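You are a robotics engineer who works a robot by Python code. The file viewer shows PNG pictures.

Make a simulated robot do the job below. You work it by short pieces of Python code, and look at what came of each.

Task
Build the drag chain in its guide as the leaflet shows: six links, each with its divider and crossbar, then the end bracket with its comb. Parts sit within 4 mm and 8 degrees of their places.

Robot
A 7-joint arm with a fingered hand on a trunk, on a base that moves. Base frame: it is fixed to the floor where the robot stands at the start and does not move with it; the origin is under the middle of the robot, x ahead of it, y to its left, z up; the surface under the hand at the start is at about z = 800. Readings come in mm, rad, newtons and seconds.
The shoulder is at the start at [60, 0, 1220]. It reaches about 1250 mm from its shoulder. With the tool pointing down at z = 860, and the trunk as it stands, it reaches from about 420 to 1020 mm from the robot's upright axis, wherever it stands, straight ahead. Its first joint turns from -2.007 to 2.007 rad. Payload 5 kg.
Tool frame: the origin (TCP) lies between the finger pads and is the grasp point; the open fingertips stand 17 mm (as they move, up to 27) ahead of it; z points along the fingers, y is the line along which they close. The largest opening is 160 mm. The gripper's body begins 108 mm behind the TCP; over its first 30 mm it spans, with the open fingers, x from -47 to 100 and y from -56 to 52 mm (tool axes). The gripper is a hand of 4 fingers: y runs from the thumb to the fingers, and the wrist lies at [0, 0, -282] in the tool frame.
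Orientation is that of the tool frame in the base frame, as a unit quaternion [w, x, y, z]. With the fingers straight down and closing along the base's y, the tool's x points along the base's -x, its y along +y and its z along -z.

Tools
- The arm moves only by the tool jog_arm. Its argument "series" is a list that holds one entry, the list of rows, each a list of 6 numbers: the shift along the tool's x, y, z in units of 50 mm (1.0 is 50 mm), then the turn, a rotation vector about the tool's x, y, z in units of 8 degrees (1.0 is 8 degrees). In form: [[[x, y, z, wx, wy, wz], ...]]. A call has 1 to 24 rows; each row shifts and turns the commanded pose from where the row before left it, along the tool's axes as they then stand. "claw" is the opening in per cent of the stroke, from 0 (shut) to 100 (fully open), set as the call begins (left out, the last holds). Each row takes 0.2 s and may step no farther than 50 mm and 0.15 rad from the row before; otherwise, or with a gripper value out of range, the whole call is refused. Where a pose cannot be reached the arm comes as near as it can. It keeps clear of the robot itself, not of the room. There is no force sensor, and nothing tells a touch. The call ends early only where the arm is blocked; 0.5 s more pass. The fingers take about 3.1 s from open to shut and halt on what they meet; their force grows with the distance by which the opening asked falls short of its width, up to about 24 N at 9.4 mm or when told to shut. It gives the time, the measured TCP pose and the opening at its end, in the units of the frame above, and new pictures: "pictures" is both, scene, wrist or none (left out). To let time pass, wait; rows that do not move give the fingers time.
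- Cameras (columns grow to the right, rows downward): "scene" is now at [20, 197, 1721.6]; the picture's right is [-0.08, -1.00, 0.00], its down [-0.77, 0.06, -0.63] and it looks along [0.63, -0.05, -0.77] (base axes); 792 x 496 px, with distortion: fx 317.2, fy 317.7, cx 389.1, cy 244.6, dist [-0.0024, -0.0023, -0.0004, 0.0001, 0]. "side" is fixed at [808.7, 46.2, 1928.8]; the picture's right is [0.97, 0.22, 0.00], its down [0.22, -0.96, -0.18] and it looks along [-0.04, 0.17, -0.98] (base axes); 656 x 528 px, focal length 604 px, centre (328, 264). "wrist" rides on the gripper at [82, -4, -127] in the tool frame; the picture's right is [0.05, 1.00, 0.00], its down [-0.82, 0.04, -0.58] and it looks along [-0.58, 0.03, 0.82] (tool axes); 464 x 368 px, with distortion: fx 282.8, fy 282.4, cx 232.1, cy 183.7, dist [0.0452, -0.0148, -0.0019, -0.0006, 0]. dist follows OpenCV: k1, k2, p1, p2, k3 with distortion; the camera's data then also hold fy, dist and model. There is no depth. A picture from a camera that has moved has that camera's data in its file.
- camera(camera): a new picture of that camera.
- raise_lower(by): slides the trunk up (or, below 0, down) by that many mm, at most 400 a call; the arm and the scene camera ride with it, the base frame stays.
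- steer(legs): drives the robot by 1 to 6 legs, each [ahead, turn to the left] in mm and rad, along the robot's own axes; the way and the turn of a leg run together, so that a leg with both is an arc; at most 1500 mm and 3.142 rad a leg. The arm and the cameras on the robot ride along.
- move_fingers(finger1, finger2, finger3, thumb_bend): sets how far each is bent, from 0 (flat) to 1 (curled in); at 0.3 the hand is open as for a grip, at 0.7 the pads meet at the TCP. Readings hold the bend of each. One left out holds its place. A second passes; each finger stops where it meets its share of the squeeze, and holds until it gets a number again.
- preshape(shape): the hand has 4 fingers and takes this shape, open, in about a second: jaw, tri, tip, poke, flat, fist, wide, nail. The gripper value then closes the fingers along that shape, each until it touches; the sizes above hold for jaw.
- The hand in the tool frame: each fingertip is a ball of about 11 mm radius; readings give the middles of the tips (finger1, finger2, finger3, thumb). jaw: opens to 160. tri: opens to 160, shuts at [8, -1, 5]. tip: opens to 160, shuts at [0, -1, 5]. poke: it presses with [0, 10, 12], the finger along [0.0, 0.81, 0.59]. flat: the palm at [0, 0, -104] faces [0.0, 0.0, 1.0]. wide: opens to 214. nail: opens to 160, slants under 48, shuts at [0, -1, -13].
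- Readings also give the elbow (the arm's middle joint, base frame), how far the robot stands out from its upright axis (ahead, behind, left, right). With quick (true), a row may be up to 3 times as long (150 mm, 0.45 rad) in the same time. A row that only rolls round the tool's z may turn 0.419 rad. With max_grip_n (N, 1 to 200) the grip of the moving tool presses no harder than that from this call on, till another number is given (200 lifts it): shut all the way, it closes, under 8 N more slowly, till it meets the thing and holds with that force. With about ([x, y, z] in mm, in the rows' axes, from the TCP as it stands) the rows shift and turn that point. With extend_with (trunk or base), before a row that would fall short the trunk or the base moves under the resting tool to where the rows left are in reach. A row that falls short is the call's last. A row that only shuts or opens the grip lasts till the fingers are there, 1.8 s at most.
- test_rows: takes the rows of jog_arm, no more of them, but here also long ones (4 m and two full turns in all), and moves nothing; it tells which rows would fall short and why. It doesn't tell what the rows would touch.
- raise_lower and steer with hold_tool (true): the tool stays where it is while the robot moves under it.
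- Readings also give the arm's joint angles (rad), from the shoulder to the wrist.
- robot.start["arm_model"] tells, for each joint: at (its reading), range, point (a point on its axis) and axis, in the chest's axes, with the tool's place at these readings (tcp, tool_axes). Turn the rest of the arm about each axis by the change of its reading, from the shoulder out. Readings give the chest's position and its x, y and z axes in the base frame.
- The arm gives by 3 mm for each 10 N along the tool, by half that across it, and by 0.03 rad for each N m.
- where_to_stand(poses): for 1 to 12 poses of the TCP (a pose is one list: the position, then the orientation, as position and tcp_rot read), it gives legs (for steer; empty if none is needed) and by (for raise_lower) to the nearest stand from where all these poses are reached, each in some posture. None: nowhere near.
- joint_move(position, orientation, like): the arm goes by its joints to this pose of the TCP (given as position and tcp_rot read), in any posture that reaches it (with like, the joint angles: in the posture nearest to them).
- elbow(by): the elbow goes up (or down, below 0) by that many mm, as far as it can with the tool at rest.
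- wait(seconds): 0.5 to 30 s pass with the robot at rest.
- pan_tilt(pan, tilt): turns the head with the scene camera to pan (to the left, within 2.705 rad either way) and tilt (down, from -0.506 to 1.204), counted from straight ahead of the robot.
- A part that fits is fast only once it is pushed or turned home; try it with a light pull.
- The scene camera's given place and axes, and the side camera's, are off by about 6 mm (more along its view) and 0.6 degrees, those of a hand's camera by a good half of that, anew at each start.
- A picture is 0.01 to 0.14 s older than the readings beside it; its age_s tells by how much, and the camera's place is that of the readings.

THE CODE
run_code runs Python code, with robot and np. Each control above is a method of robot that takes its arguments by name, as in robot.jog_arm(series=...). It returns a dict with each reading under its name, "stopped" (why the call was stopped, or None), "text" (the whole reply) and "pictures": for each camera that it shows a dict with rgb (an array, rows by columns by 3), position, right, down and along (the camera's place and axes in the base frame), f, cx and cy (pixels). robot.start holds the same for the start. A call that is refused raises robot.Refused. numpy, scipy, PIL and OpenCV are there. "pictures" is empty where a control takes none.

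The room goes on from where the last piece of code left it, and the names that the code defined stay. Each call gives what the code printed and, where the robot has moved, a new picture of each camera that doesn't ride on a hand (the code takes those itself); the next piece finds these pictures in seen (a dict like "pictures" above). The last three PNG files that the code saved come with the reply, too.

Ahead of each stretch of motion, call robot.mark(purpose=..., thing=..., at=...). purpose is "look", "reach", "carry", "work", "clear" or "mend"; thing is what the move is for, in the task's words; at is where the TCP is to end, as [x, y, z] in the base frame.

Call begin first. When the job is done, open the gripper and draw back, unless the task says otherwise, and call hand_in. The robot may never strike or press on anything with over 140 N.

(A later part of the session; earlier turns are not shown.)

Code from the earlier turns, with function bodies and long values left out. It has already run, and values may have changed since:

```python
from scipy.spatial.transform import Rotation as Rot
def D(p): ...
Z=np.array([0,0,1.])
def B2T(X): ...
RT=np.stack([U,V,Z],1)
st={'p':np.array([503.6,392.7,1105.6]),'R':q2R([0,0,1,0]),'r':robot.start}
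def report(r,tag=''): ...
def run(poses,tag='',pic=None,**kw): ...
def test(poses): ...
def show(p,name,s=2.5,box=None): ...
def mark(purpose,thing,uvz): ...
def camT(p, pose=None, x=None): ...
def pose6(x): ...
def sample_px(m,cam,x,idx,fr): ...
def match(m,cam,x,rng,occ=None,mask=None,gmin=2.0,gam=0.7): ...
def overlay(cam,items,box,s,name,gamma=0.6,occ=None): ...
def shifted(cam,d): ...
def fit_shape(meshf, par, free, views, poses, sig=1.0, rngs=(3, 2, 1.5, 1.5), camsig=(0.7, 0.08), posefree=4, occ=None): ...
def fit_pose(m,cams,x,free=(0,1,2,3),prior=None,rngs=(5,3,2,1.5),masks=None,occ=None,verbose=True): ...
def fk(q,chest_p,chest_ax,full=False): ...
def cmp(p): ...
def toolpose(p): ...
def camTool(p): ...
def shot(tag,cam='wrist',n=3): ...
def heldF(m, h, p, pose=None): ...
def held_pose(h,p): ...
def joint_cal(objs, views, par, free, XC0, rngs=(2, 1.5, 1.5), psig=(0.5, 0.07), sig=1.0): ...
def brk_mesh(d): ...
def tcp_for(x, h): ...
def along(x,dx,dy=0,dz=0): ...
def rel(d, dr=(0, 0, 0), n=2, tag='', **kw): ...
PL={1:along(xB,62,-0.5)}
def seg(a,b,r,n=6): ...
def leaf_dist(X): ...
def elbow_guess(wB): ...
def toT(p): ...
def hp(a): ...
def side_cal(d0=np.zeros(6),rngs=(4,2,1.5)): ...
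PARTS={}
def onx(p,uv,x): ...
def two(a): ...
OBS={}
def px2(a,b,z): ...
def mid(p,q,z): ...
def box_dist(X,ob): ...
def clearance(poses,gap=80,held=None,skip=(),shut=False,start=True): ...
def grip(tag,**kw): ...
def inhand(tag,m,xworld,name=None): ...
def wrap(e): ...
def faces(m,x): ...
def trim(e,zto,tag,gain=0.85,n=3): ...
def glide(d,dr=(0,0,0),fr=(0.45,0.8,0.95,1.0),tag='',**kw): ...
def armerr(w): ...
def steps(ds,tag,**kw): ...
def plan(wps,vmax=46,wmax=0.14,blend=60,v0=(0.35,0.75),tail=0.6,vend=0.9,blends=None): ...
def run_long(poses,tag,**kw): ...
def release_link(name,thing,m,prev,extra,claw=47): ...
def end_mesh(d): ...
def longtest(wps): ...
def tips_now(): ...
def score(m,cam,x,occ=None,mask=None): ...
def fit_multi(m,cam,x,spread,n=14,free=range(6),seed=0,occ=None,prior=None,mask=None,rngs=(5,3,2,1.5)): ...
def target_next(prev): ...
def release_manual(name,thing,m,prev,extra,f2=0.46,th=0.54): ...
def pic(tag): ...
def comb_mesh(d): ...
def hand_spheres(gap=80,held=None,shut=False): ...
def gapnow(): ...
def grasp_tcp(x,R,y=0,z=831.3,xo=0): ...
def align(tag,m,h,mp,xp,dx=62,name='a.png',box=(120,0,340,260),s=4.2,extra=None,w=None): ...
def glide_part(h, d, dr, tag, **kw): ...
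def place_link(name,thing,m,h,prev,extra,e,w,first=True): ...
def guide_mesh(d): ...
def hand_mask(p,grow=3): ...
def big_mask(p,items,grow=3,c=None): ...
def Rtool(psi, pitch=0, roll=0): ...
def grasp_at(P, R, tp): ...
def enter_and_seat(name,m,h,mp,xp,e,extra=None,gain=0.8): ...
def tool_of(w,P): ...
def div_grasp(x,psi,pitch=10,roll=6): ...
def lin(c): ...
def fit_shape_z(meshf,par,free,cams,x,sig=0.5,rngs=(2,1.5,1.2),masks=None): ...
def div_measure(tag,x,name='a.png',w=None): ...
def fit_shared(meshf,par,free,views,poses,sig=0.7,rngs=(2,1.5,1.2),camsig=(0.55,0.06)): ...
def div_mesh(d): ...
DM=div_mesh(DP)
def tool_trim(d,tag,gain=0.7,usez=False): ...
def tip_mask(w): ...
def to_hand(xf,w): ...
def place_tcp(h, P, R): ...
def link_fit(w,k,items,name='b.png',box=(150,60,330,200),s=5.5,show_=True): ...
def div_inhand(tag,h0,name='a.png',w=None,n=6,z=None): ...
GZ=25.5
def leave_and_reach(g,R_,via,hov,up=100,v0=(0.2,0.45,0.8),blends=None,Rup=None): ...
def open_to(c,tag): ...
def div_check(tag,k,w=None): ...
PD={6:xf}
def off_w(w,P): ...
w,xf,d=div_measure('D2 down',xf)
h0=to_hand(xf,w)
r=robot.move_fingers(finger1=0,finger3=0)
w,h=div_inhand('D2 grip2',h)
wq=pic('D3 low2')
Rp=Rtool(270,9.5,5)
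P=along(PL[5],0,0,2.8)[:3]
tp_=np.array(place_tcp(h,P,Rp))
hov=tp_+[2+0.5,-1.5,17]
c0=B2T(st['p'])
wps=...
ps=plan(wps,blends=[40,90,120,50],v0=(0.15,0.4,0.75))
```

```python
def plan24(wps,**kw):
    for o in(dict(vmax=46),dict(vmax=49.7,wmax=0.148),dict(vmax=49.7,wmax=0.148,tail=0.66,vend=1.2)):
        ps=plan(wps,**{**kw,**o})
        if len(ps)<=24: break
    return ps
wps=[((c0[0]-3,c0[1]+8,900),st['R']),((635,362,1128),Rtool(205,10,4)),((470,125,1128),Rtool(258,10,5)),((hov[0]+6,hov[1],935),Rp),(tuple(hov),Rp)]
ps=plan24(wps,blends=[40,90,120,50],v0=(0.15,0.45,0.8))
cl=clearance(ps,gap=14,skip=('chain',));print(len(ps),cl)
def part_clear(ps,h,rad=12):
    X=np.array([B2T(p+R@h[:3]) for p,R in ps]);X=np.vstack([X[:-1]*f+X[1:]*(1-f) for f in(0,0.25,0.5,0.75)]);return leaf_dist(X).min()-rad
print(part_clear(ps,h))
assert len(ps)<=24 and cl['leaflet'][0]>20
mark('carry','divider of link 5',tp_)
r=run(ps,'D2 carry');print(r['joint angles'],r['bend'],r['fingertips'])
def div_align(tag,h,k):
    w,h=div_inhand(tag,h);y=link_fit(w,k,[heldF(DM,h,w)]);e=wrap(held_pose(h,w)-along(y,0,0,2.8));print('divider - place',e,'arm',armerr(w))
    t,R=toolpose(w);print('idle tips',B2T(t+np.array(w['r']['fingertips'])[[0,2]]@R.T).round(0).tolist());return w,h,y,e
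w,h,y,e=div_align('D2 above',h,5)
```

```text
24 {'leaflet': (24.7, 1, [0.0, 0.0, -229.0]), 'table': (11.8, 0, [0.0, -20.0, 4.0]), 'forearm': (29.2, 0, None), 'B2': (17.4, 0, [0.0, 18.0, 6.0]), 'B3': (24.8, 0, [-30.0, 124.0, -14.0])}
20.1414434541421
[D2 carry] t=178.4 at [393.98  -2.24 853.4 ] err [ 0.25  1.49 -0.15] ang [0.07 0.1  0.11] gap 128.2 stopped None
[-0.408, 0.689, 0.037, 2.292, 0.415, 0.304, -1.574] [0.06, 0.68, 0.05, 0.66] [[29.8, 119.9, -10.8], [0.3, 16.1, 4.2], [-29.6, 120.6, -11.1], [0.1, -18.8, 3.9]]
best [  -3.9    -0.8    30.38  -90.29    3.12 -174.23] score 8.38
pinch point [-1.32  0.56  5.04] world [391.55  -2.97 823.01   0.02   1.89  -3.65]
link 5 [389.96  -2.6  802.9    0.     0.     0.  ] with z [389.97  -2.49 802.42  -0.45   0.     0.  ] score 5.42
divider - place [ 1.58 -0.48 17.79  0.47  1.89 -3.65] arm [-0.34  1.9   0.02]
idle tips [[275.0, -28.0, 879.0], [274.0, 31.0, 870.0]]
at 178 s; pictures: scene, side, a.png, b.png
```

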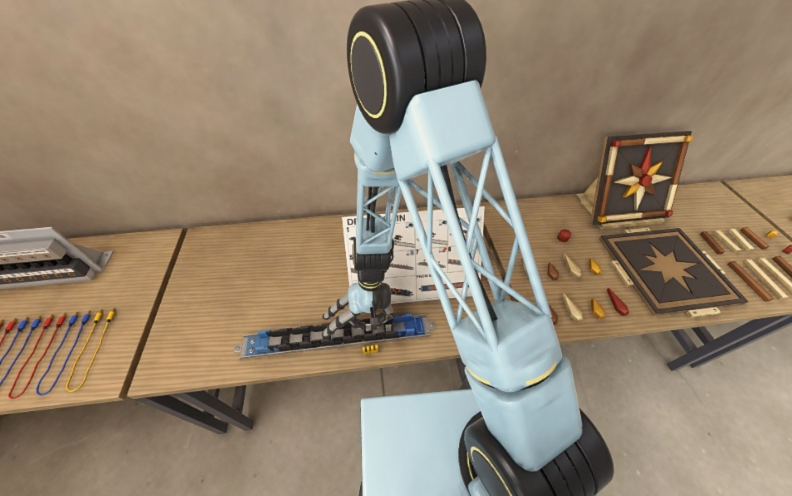

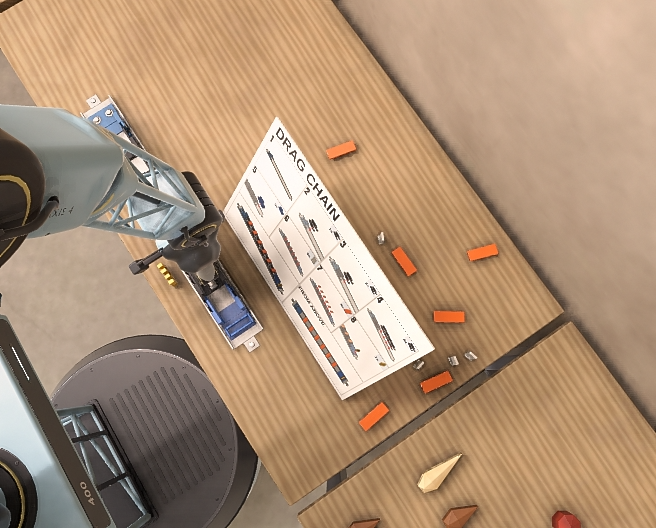

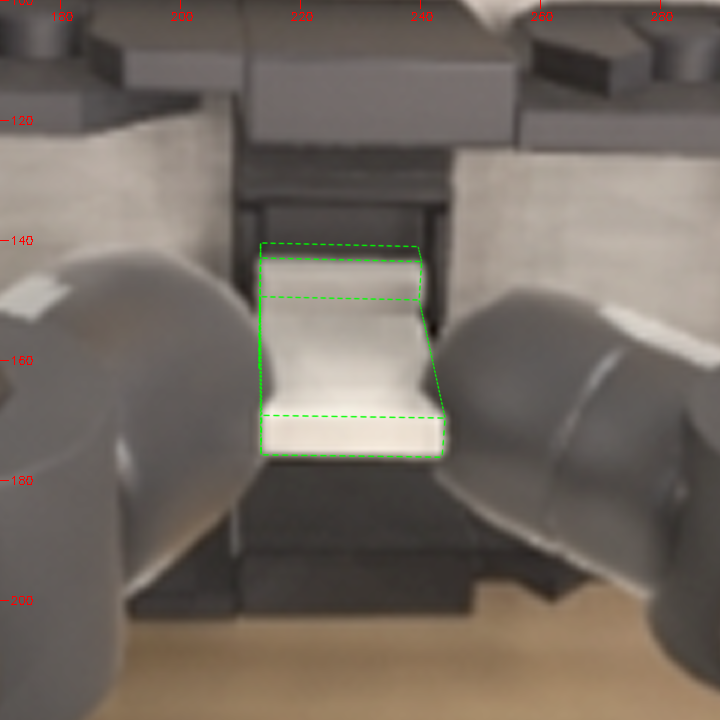

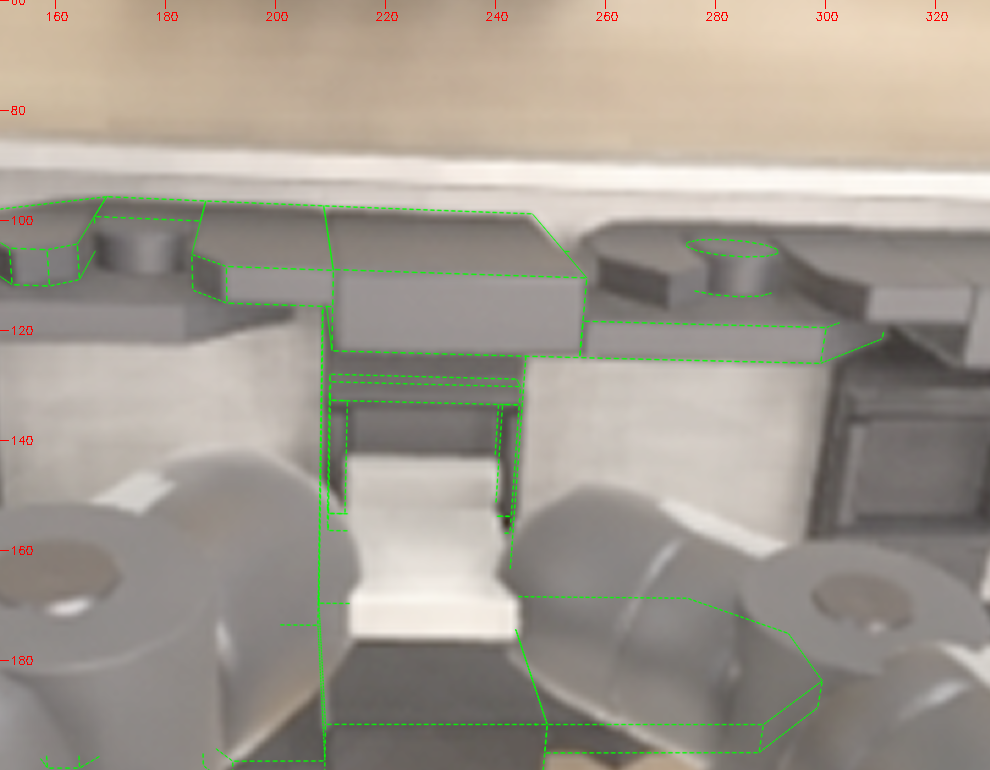

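```python
def div_track(w,h0):
    c=lin(camTool(w));h=fit_pose(DM,[c],h0,free=(0,1,3,4,5),prior=[1,1,0.4,2,2,1],masks=[tip_mask(w)],rngs=(1.5,1.2,1.2),verbose=False)
    t,R=pose6(h);print('h',h,'pinch',t+R@[0,0,GZ],'score %.2f'%score(DM,c,h,mask=tip_mask(w)));overlay(c,[(DM,h,(0,255,0))],(170,100,290,220),6,'a.png',0.8);return h
h=div_track(w,np.array([-5.45,-1.21,30.38,-89.8,4.06,-170.79]))
e=wrap(held_pose(h,w)-along(y,0,0,2.8));print(e);PL[5][:2]=y[:2]
def div_seat(e,tag,thing,over=0.8):
    mark('work',thing,B2T(st['p'])-e[:3]);H=e[2];ds=[]
    for zr,f in((H-3.5,0.45),(H-8,0.85),(6,1),(3.5,1),(1.2,1),(-0.3,1),(-over,1)):
        ds.append((-e[0]*f,-e[1]*f,zr-H))
    return steps(ds,tag)
assert abs(e[0])<3 and abs(e[1])<2.5
r=div_seat(e,'D2 seat','divider of link 5')
w=shot('D2 seat');h2=div_track(w,h);y=link_fit(w,5,[heldF(DM,h2,w)]);print(wrap(held_pose(h2,w)-along(y,0,0,2.8)),armerr(w))
```

```text
h [  -6.13   -0.57   30.38  -90.38    2.82 -170.19] pinch [-1.78  0.63  5.28] score 7.86
[ 1.35  1.73 17.44  0.51  2.2   0.39]
[D2 seat] t=180.3 at [391.63  -2.66 836.4 ] err [-0.75  2.8   1.09] ang [0.07 0.1  0.11] gap 128.2 stopped None
h [  -6.16   -0.52   30.38  -90.51    2.95 -170.46] pinch [-1.92  0.73  5.27] score 7.49
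link 5 [389.37  -2.14 802.9    0.     0.     0.  ] with z [389.31  -1.88 802.15  -0.3    0.     0.  ] score 5.12
[-0.56 -0.25  0.32  0.56  2.15  0.14] [-1.48  2.22  0.87]
at 180 s; pictures: scene, side, a.png, b.png
```

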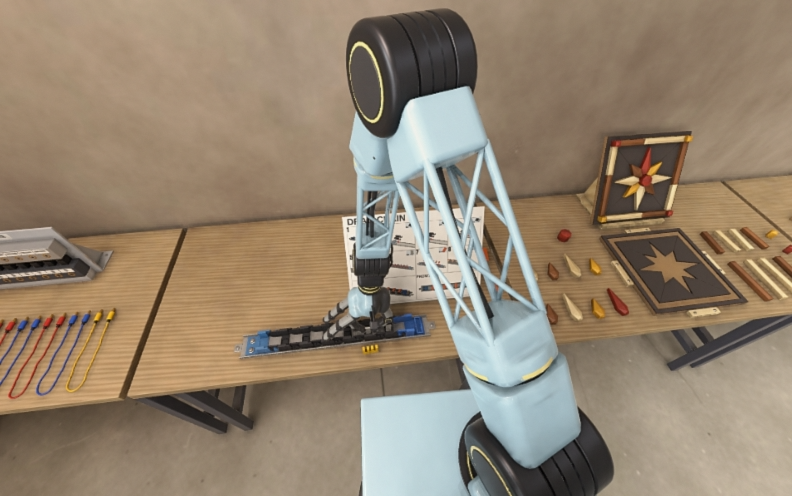

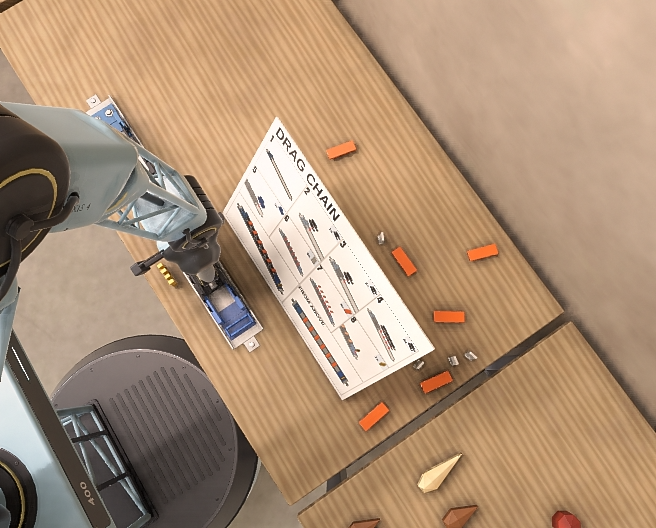

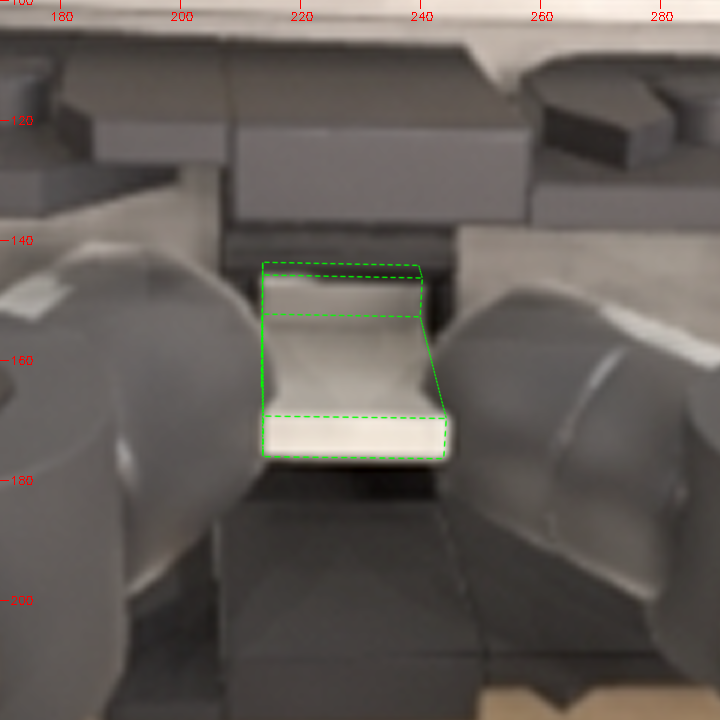

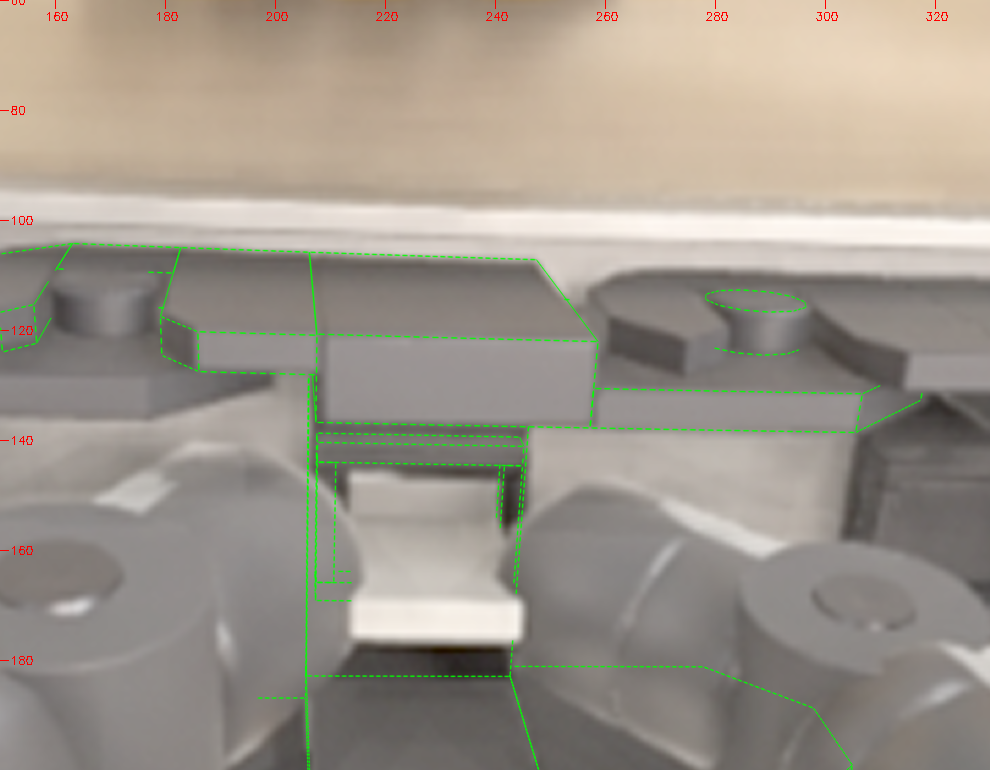

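```python
PL[5][:2]=[389.7,-2.2]
mark('clear','divider of link 5',B2T(st['p']))
r=open_to(19,'D2 open');print(r['shape'],r['bend'],r['fingertips'])
w,xf=div_check('D2 open',5);PD[5]=xf
g,R_=div_grasp(PARTS['D6'],282.9,10,10);print(g)
def reach_wps(g,R_,via,hov,up=100):
    c0=B2T(st['p']);return [((c0[0],c0[1],c0[2]+up),st['R'])]+via+[(tuple(np.array(g)+np.array(hov)),R_)]
wps=reach_wps(g,R_,[((520,100,1120),Rtool(275,10,8)),((790,345,1120),Rtool(280,10,10)),((818,330,930),R_)],(-4,0,20),up=80)
ps=plan24(wps,blends=[40,120,100,50],v0=(0.2,0.45,0.8))
print(len(ps),clearance(ps,gap=30,skip=('chain','D6')));print(test(ps[::2]+ps[-1:]))
```

```text
[D2 open] t=181.9 at [390.53  -3.83 834.7 ] err [-1.85  1.63 -0.61] ang [0.07 0.1  0.11] gap 31.8 stopped None
tip [0.01, 0.63, 0.03, 0.62] [[30.0, 124.1, -15.6], [-0.2, 25.4, 6.2], [-30.5, 121.6, -11.4], [0.3, -27.9, 4.6]]
link 5 [389.09  -2.53 802.9    0.     0.     0.  ] with z [389.    -2.3  801.95  -0.26   0.     0.  ] score 5.01
best [389.72  -1.78 804.75  -1.42  -2.09   0.18] score 9.49
divider - place [ 0.72  0.52  0.   -1.15 -2.09  0.18]
(np.float64(830.8357615076751), np.float64(320.8947102797851), np.float64(830.0979285304659))
24 {'leaflet': (33.9, 13, [0.0, -28.0, 4.0]), 'table': (16.0, 0, [0.0, -28.0, 4.0]), 'forearm': (92.7, 24, None), 'D5': (19.0, 24, [0.0, 26.0, 6.0])}
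every row is in reach
fingertips at the last pose, as now bent (base frame): [[938.0, 174.0, 891.0], [1030.0, 147.0, 849.0], [968.0, 224.0, 878.0], [1075.0, 119.0, 842.0]]
at 182 s; pictures: scene, side, a.png
```

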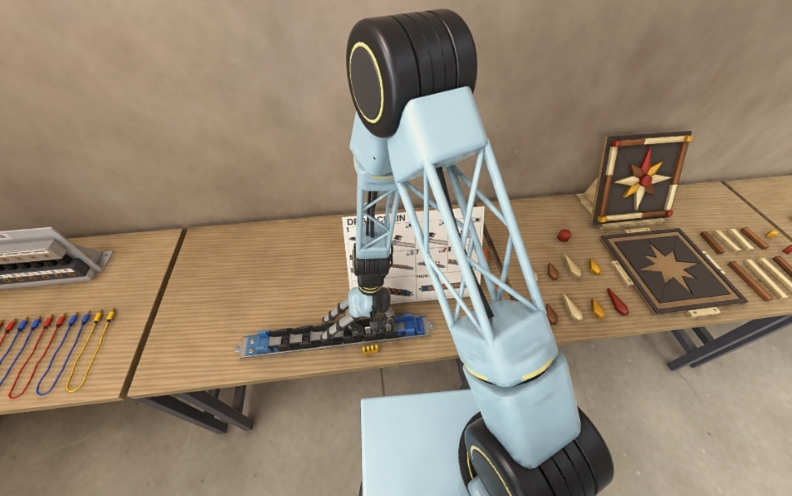

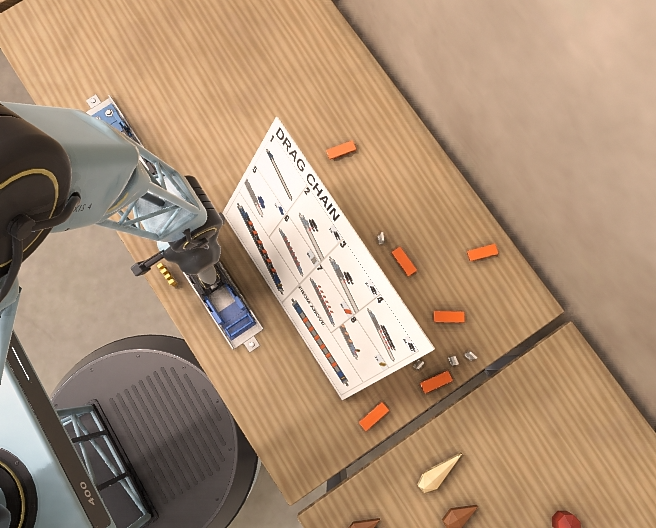

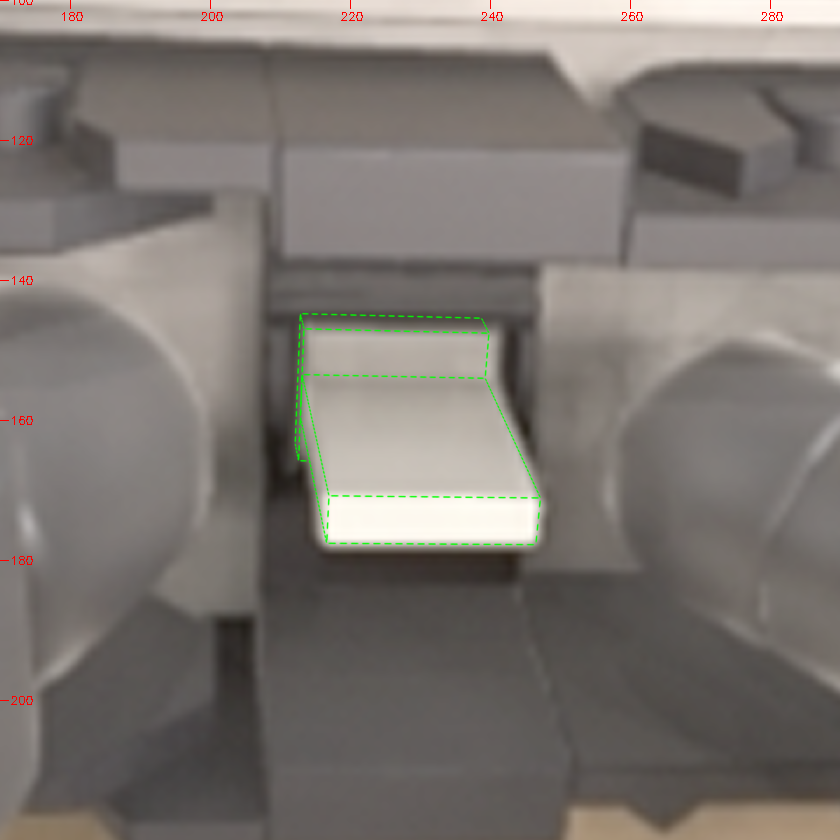

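```python
mark('reach','divider of link 4',g)
r=run(ps,'D6 hover');print(r['joint angles'])
w,xf,d=div_measure('D6 hover',PARTS['D6']);show(w,'b.png',2)
o=off_w(w,xf[:3]+Z*GZ);print('world offset',o)
```

```text
[D6 hover] t=187.1 at [824.97 322.55 850.3 ] err [-1.86  1.66  0.2 ] ang [-0.12 -0.2   0.14] gap 32.2 stopped None
[0.185, 1.073, -0.175, 1.306, 0.243, 1.025, -2.264]
best [829.94 320.89 799.8   14.83   0.     0.  ] score 7.75
pinch error (tool) [-1.78 -8.31 18.82] arm [-1.22  1.67 -0.04]
world offset [  5.25  -0.59 -19.96]
at 187 s; pictures: scene, side, a.png, b.png
```

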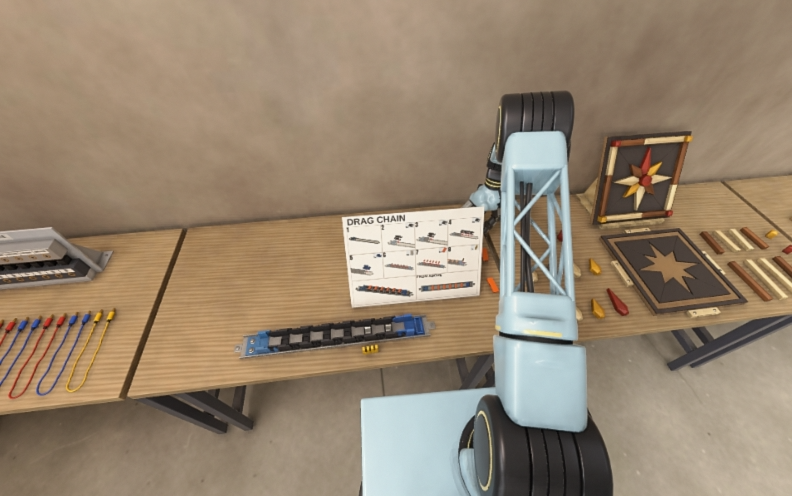

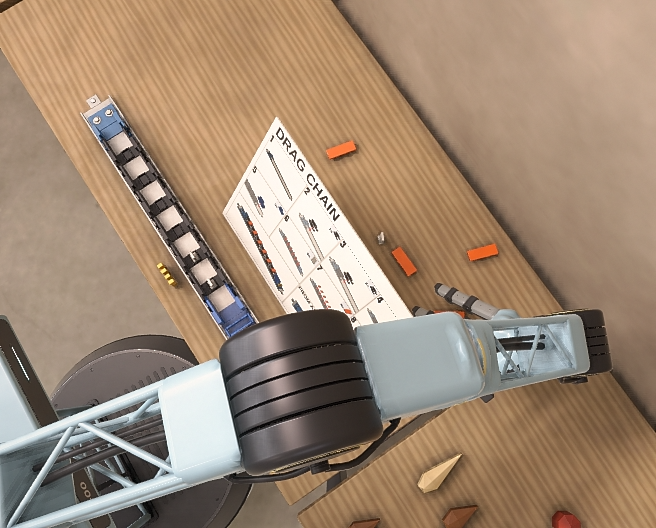

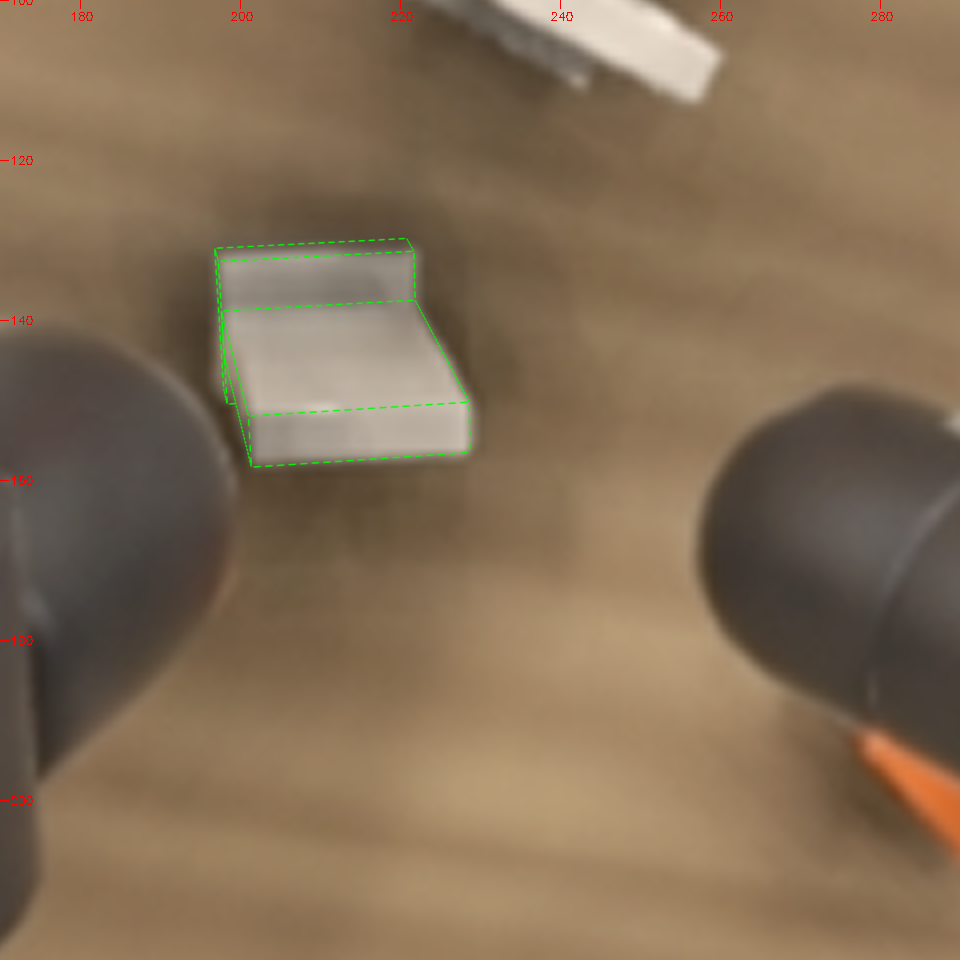

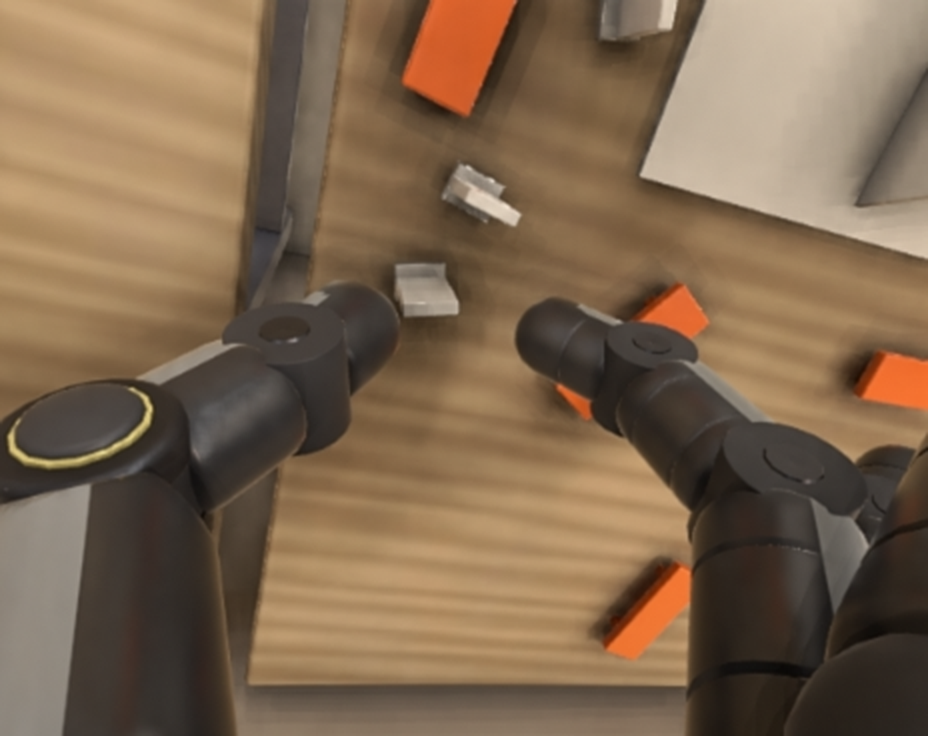

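```python
x5=fit_multi(DM,lin(camT(w)),PARTS['D5'],[0.8,0.8,0,2,0,0],free=(0,1,3),n=8,mask=hand_mask(w,1),rngs=(3,2,1.5,1.2));PARTS['D5']=x5
def div_descend(o,dyaw,tag):
    p0=st['p'].copy();R0=st['R'].copy();ps=[]
    for fz,fl in((0.2,0.45),(0.5,0.8),(0.77,0.93),(0.92,0.98),(0.98,1),(1,1)):
        ps.append((p0+RT@(np.array([o[0]*fl,o[1]*fl,o[2]*fz])),Rot.from_rotvec(Z*np.radians(dyaw)*fl).as_matrix()@R0))
    return run(ps,tag)
def div_pinch(tag,w,xf,claw=7):
    h0=to_hand(xf,w);r=run([(st['p'].copy(),st['R'])],tag,claw=claw,max_grip_n=5);print(r['bend'],r['fingertips'])
    w=shot(tag);print('h0',h0);h0[1]+=0.6;return w,div_track(w,h0)
r=div_descend(o,1.9,'D6 down')
w,xf,d=div_measure('D6 down',xf,name='b.png')
if abs(d[0])<1.0 and abs(d[1])<1.8: w,h=div_pinch('D6 grip',w,xf)
```

```text
best [819.8  289.54 799.8  -12.77   0.     0.  ] score 7.80
[D6 down] t=188.8 at [831.56 320.51 829.8 ] err [-0.53  0.2  -0.34] ang [-0.16 -0.11 -0.17] gap 32.2 stopped None
best [828.59 320.14 799.8   13.13   0.     0.  ] score 7.79
pinch error (tool) [-1.21  2.07 -0.34] arm [-0.35  0.17 -0.51]
at 189 s; pictures: scene, side, b.png
```

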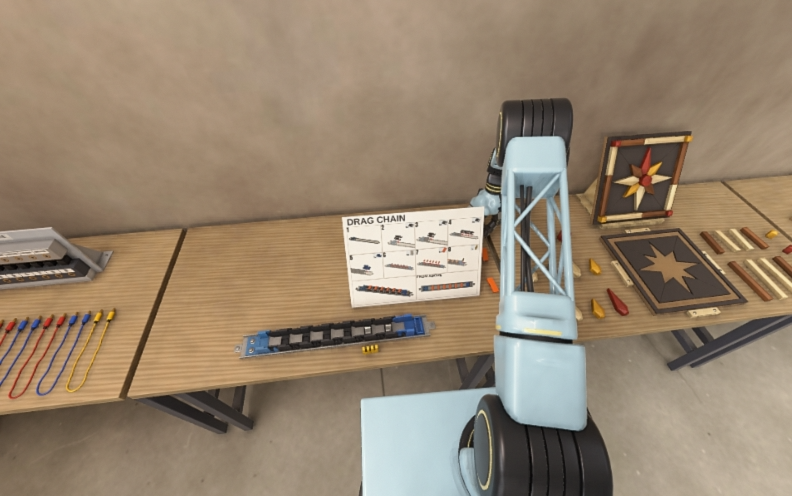

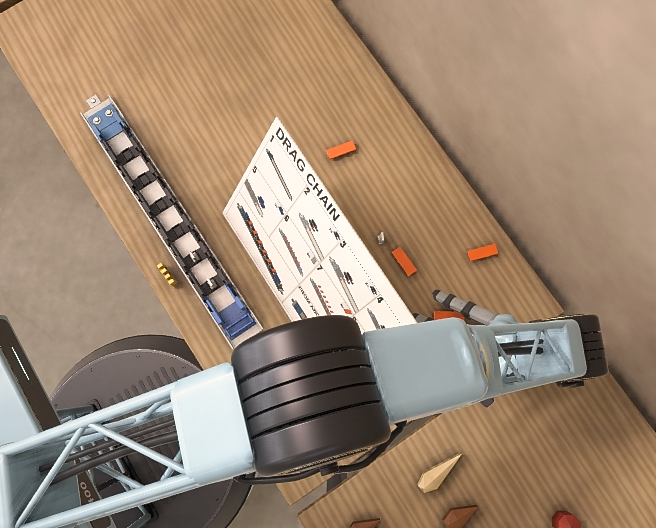

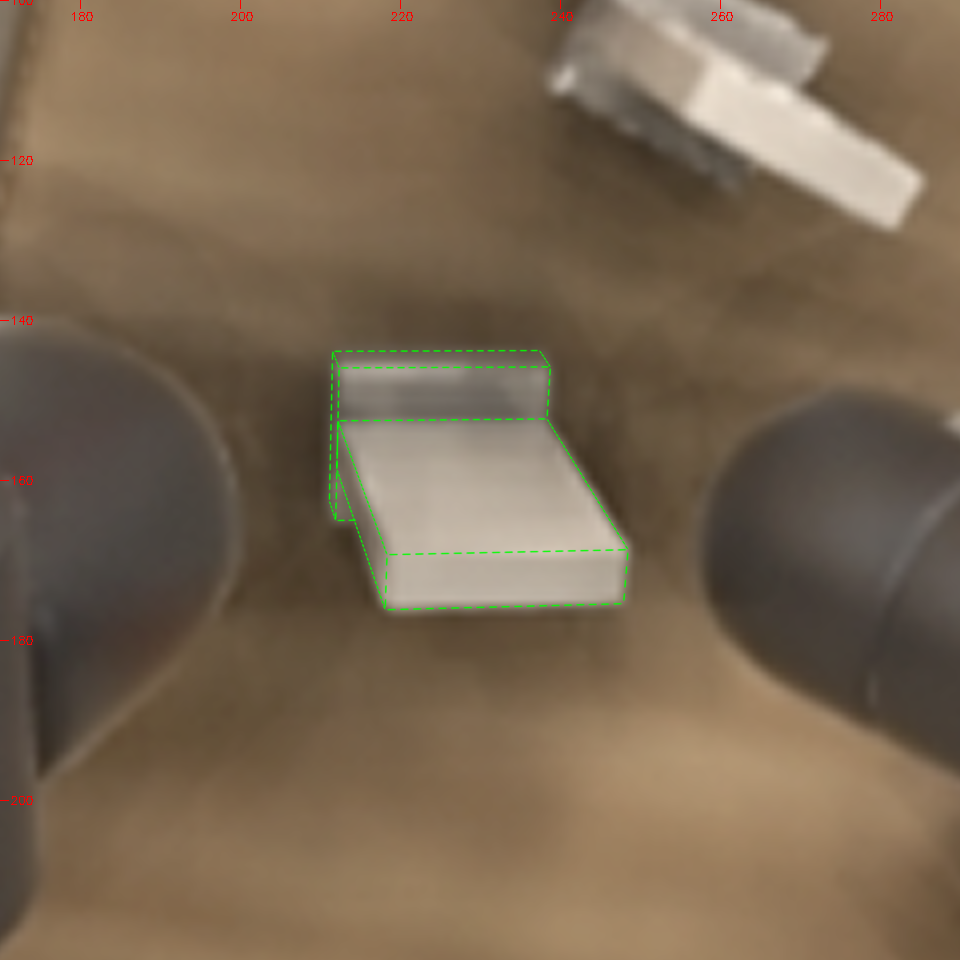

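```python
r=tool_trim([d[0]-0.2,d[1]-0.3,0],'D6 trim',gain=0.75)
w,xf,d=div_measure('D6 trim',xf,name='b.png')
if abs(d[0])<1.0 and abs(d[1])<1.8: w,h=div_pinch('D6 grip',w,xf)
```

```text
[D6 trim] t=189.6 at [829.82 321.62 828.  ] err [-0.73  0.6  -2.14] ang [-0.16 -0.11 -0.17] gap 32.2 stopped None
best [829.42 320.46 799.8   13.09   0.     0.  ] score 7.66
pinch error (tool) [ 0.96  0.46 -0.76] arm [-0.11  1.41 -1.02]
[D6 grip] t=191.4 at [829.9  321.69 827.9 ] err [-0.65  0.67 -2.24] ang [-0.16 -0.11 -0.17] gap 16.8 stopped None
[0.12, 0.68, 0.1, 0.66] [[28.9, 113.0, -5.2], [0.2, 16.3, 5.0], [-30.1, 114.2, -5.5], [0.1, -20.0, 3.9]]
h0 [  -3.53   -3.54   28.97  -88.52    9.6  -169.61]
h [  -3.74   -2.9    28.97  -87.7     9.93 -169.94] pinch [0.54 1.6  4.24] score 6.46
at 191 s; pictures: scene, side, b.png, a.png
```

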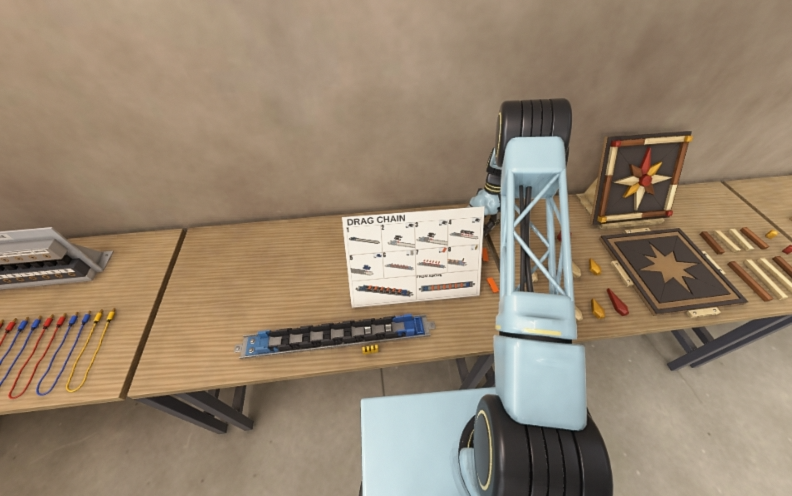

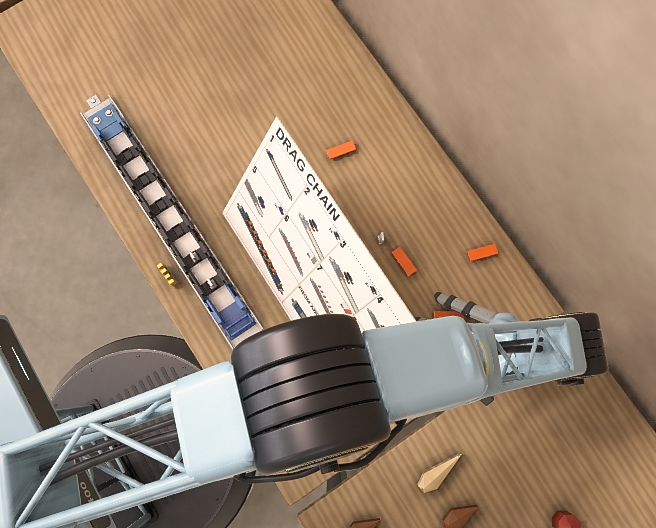

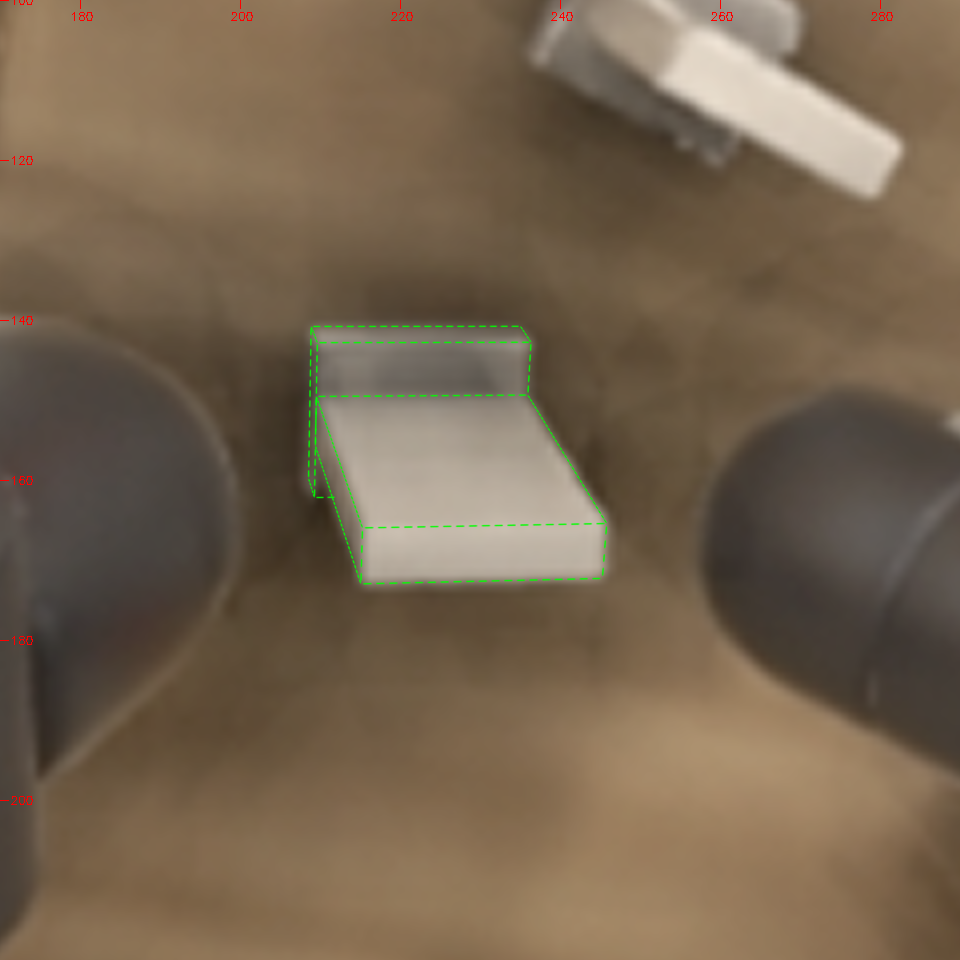

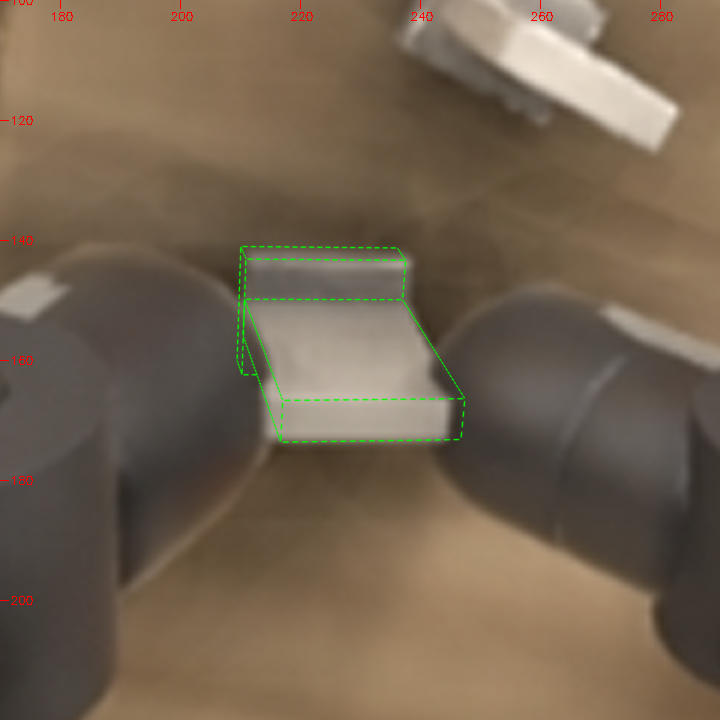

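```python
def div_track(w,h0,wide=True):
    c=lin(camTool(w));mk=tip_mask(w);best=None;h0=np.array(h0,float)
    for dp,dy in (((0,0),(-2,0.4),(-4,0.8),(-6,1.2),(2,-0.4),(0,-1),(0,1),(-3,0)) if wide else ((0,0),)):
        x=h0.copy();x[4]+=dp;x[1]+=dy
        x=fit_pose(DM,[c],x,free=(0,1,3,4,5),prior=[1,1,0.4,2,2,1],masks=[mk],rngs=(1.5,1.2,1.2),verbose=False);s=score(DM,c,x,mask=mk)
        if best is None or s>best[0]: best=(s,x)
    h=best[1];t,R=pose6(h);print('h',h,'pinch',t+R@[0,0,GZ],'score %.2f'%best[0]);overlay(c,[(DM,h,(0,255,0))],(170,100,290,220),6,'a.png',0.8);return h
h=div_track(w,h)
```

```text
h [  -4.13   -2.34   28.97  -89.69    6.65 -169.47] pinch [0.52 0.58 4.07] score 6.78
at 191 s; pictures: a.png
```

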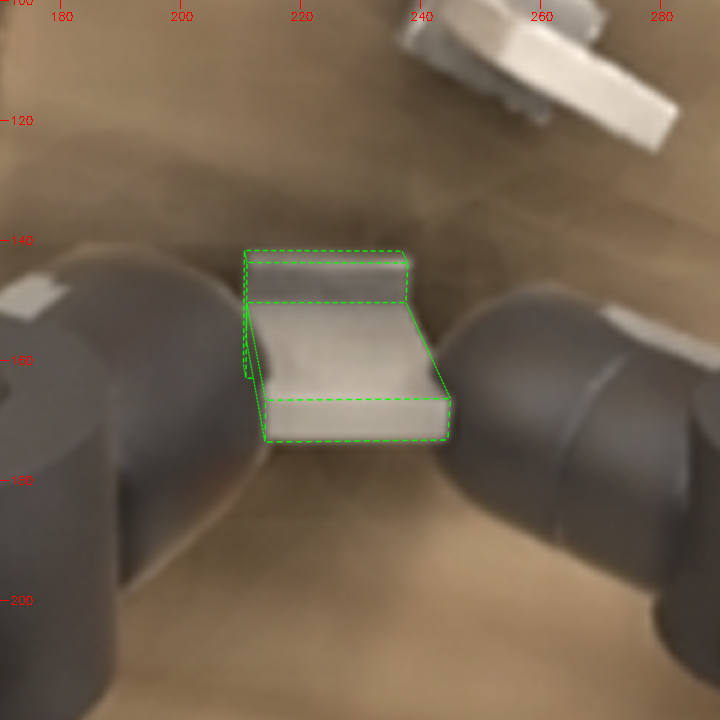

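```python
PL[4][:2]=[327.2,-1.8]
OBS.pop('D6')
def div_carry_plan(h,k,via,Rp,lift=(0,4),comp=(2.5,-1.8,17)):
    P=along(PL[k],0,0,2.8)[:3];tp_=np.array(place_tcp(h,P,Rp));hov=tp_+comp;c0=B2T(st['p'])
    wps=[((c0[0]+lift[0],c0[1]+lift[1],895),st['R'])]+via+[((hov[0]+6,hov[1],925),Rp),(tuple(hov),Rp)]
    ps=plan24(wps,blends=[40]+[110]*len(via)+[50],v0=(0.15,0.45,0.8));cl=clearance(ps,gap=14,skip=('chain',))
    print(len(ps),cl,'part',part_clear(ps,h));return ps,tp_,cl
Rp=Rtool(270,10,7)
ps,tp_,cl=div_carry_plan(h,4,[((770,335,1125),Rtool(280,10,9)),((450,130,1125),Rtool(272,10,7))],Rp)
print(test(ps[::2]+ps[-1:]))
```

```text
25 {'leaflet': (32.3, 6, [30.0, 124.0, -14.0]), 'table': (9.9, 0, [0.0, -20.0, 4.0]), 'forearm': (80.7, 0, None), 'D5': (11.3, 0, [0.0, 18.0, 6.0])} part 18.761623744169302
every row is in reach
fingertips at the last pose, as now bent (base frame): [[370.0, 295.0, 875.0], [457.0, 249.0, 849.0], [410.0, 339.0, 865.0], [483.0, 224.0, 845.0]]
at 191 s; pictures: scene, side
```

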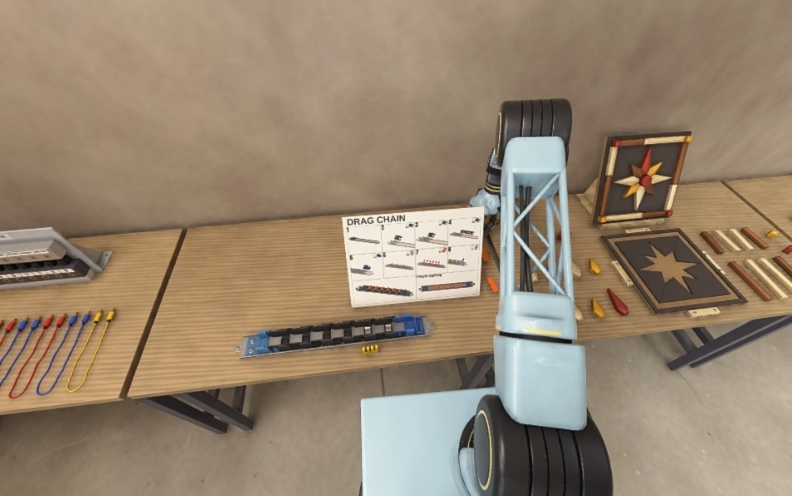

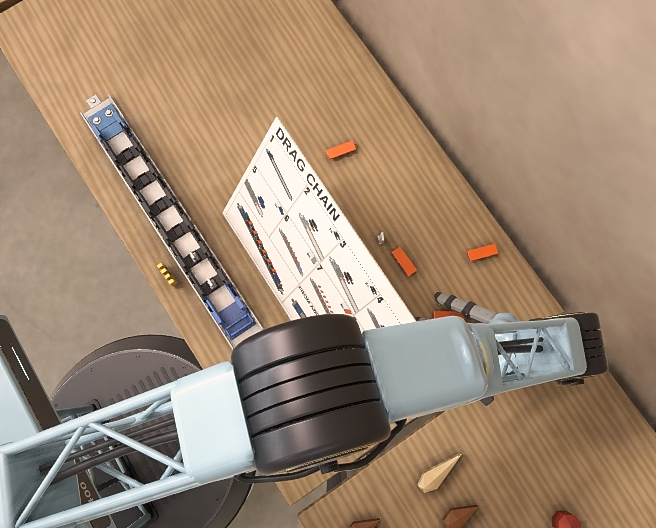

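```python
ps,tp_,cl=div_carry_plan(h,4,[((720,335,1125),Rtool(278,10,9)),((480,150,1125),Rtool(272,10,7))],Rp)
assert len(ps)<=24 and cl['leaflet'][0]>20 and part_clear(ps,h)>12
mark('carry','divider of link 4',tp_)
def idle_up():
    r=robot.move_fingers(finger1=0,finger3=0);report(r,'idle up');print(r['bend'],r['fingertips'])
idle_up()
r=run(ps,'D6 carry');print(r['joint angles'],r['bend'],r['fingertips'])
def div_align(tag,h,k):
    w=shot(tag);h=div_track(w,h);y=link_fit(w,k,[heldF(DM,h,w)]);e=wrap(held_pose(h,w)-along(y,0,0,2.8));print('divider - place',e,'arm',armerr(w))
    t,R=toolpose(w);print('idle tips',B2T(t+np.array(w['r']['fingertips'])[[0,2]]@R.T).round(0).tolist());return w,h,y,e
w,h,y,e=div_align('D6 above',h,4)
```

```text
24 {'leaflet': (35.0, 6, [30.0, 124.0, -14.0]), 'table': (9.9, 0, [0.0, -20.0, 4.0]), 'forearm': (80.7, 0, None), 'D5': (11.3, 0, [0.0, 18.0, 6.0])} part 18.713533630327543
[idle up] t=192.3 at [829.9  321.69 828.  ] err [-0.65  0.67 -2.14] ang [-0.16 -0.11 -0.17] gap 126.8 stopped None
[0.07, 0.68, 0.1, 0.66] [[30.1, 118.5, -10.4], [0.2, 16.3, 5.0], [-30.1, 113.7, -5.9], [0.1, -20.0, 3.9]]
[D6 carry] t=197.4 at [330.36  -0.54 852.5 ] err [-0.54  2.08  0.48] ang [0.08 0.19 0.13] gap 127.2 stopped None
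[-0.487, 0.71, 0.056, 2.232, 0.496, 0.333, -1.552] [0.07, 0.68, 0.1, 0.66] [[29.5, 119.6, -9.8], [0.2, 16.3, 5.0], [-30.1, 113.7, -5.9], [0.4, -18.9, 4.1]]
h [  -4.33   -1.98   28.97  -89.77    6.35 -169.17] pinch [0.45 0.81 4.08] score 8.17
link 4 [327.3   -1.64 802.9   -0.08   0.     0.  ] with z [327.37  -1.37 801.67  -0.51   0.     0.  ] score 5.54
divider - place [ 1.62  0.12 18.61  0.21  0.81  0.86] arm [-0.25  2.12  0.37]
idle tips [[213.0, -25.0, 882.0], [219.0, 32.0, 867.0]]
at 197 s; pictures: scene, side, a.png, b.png
```

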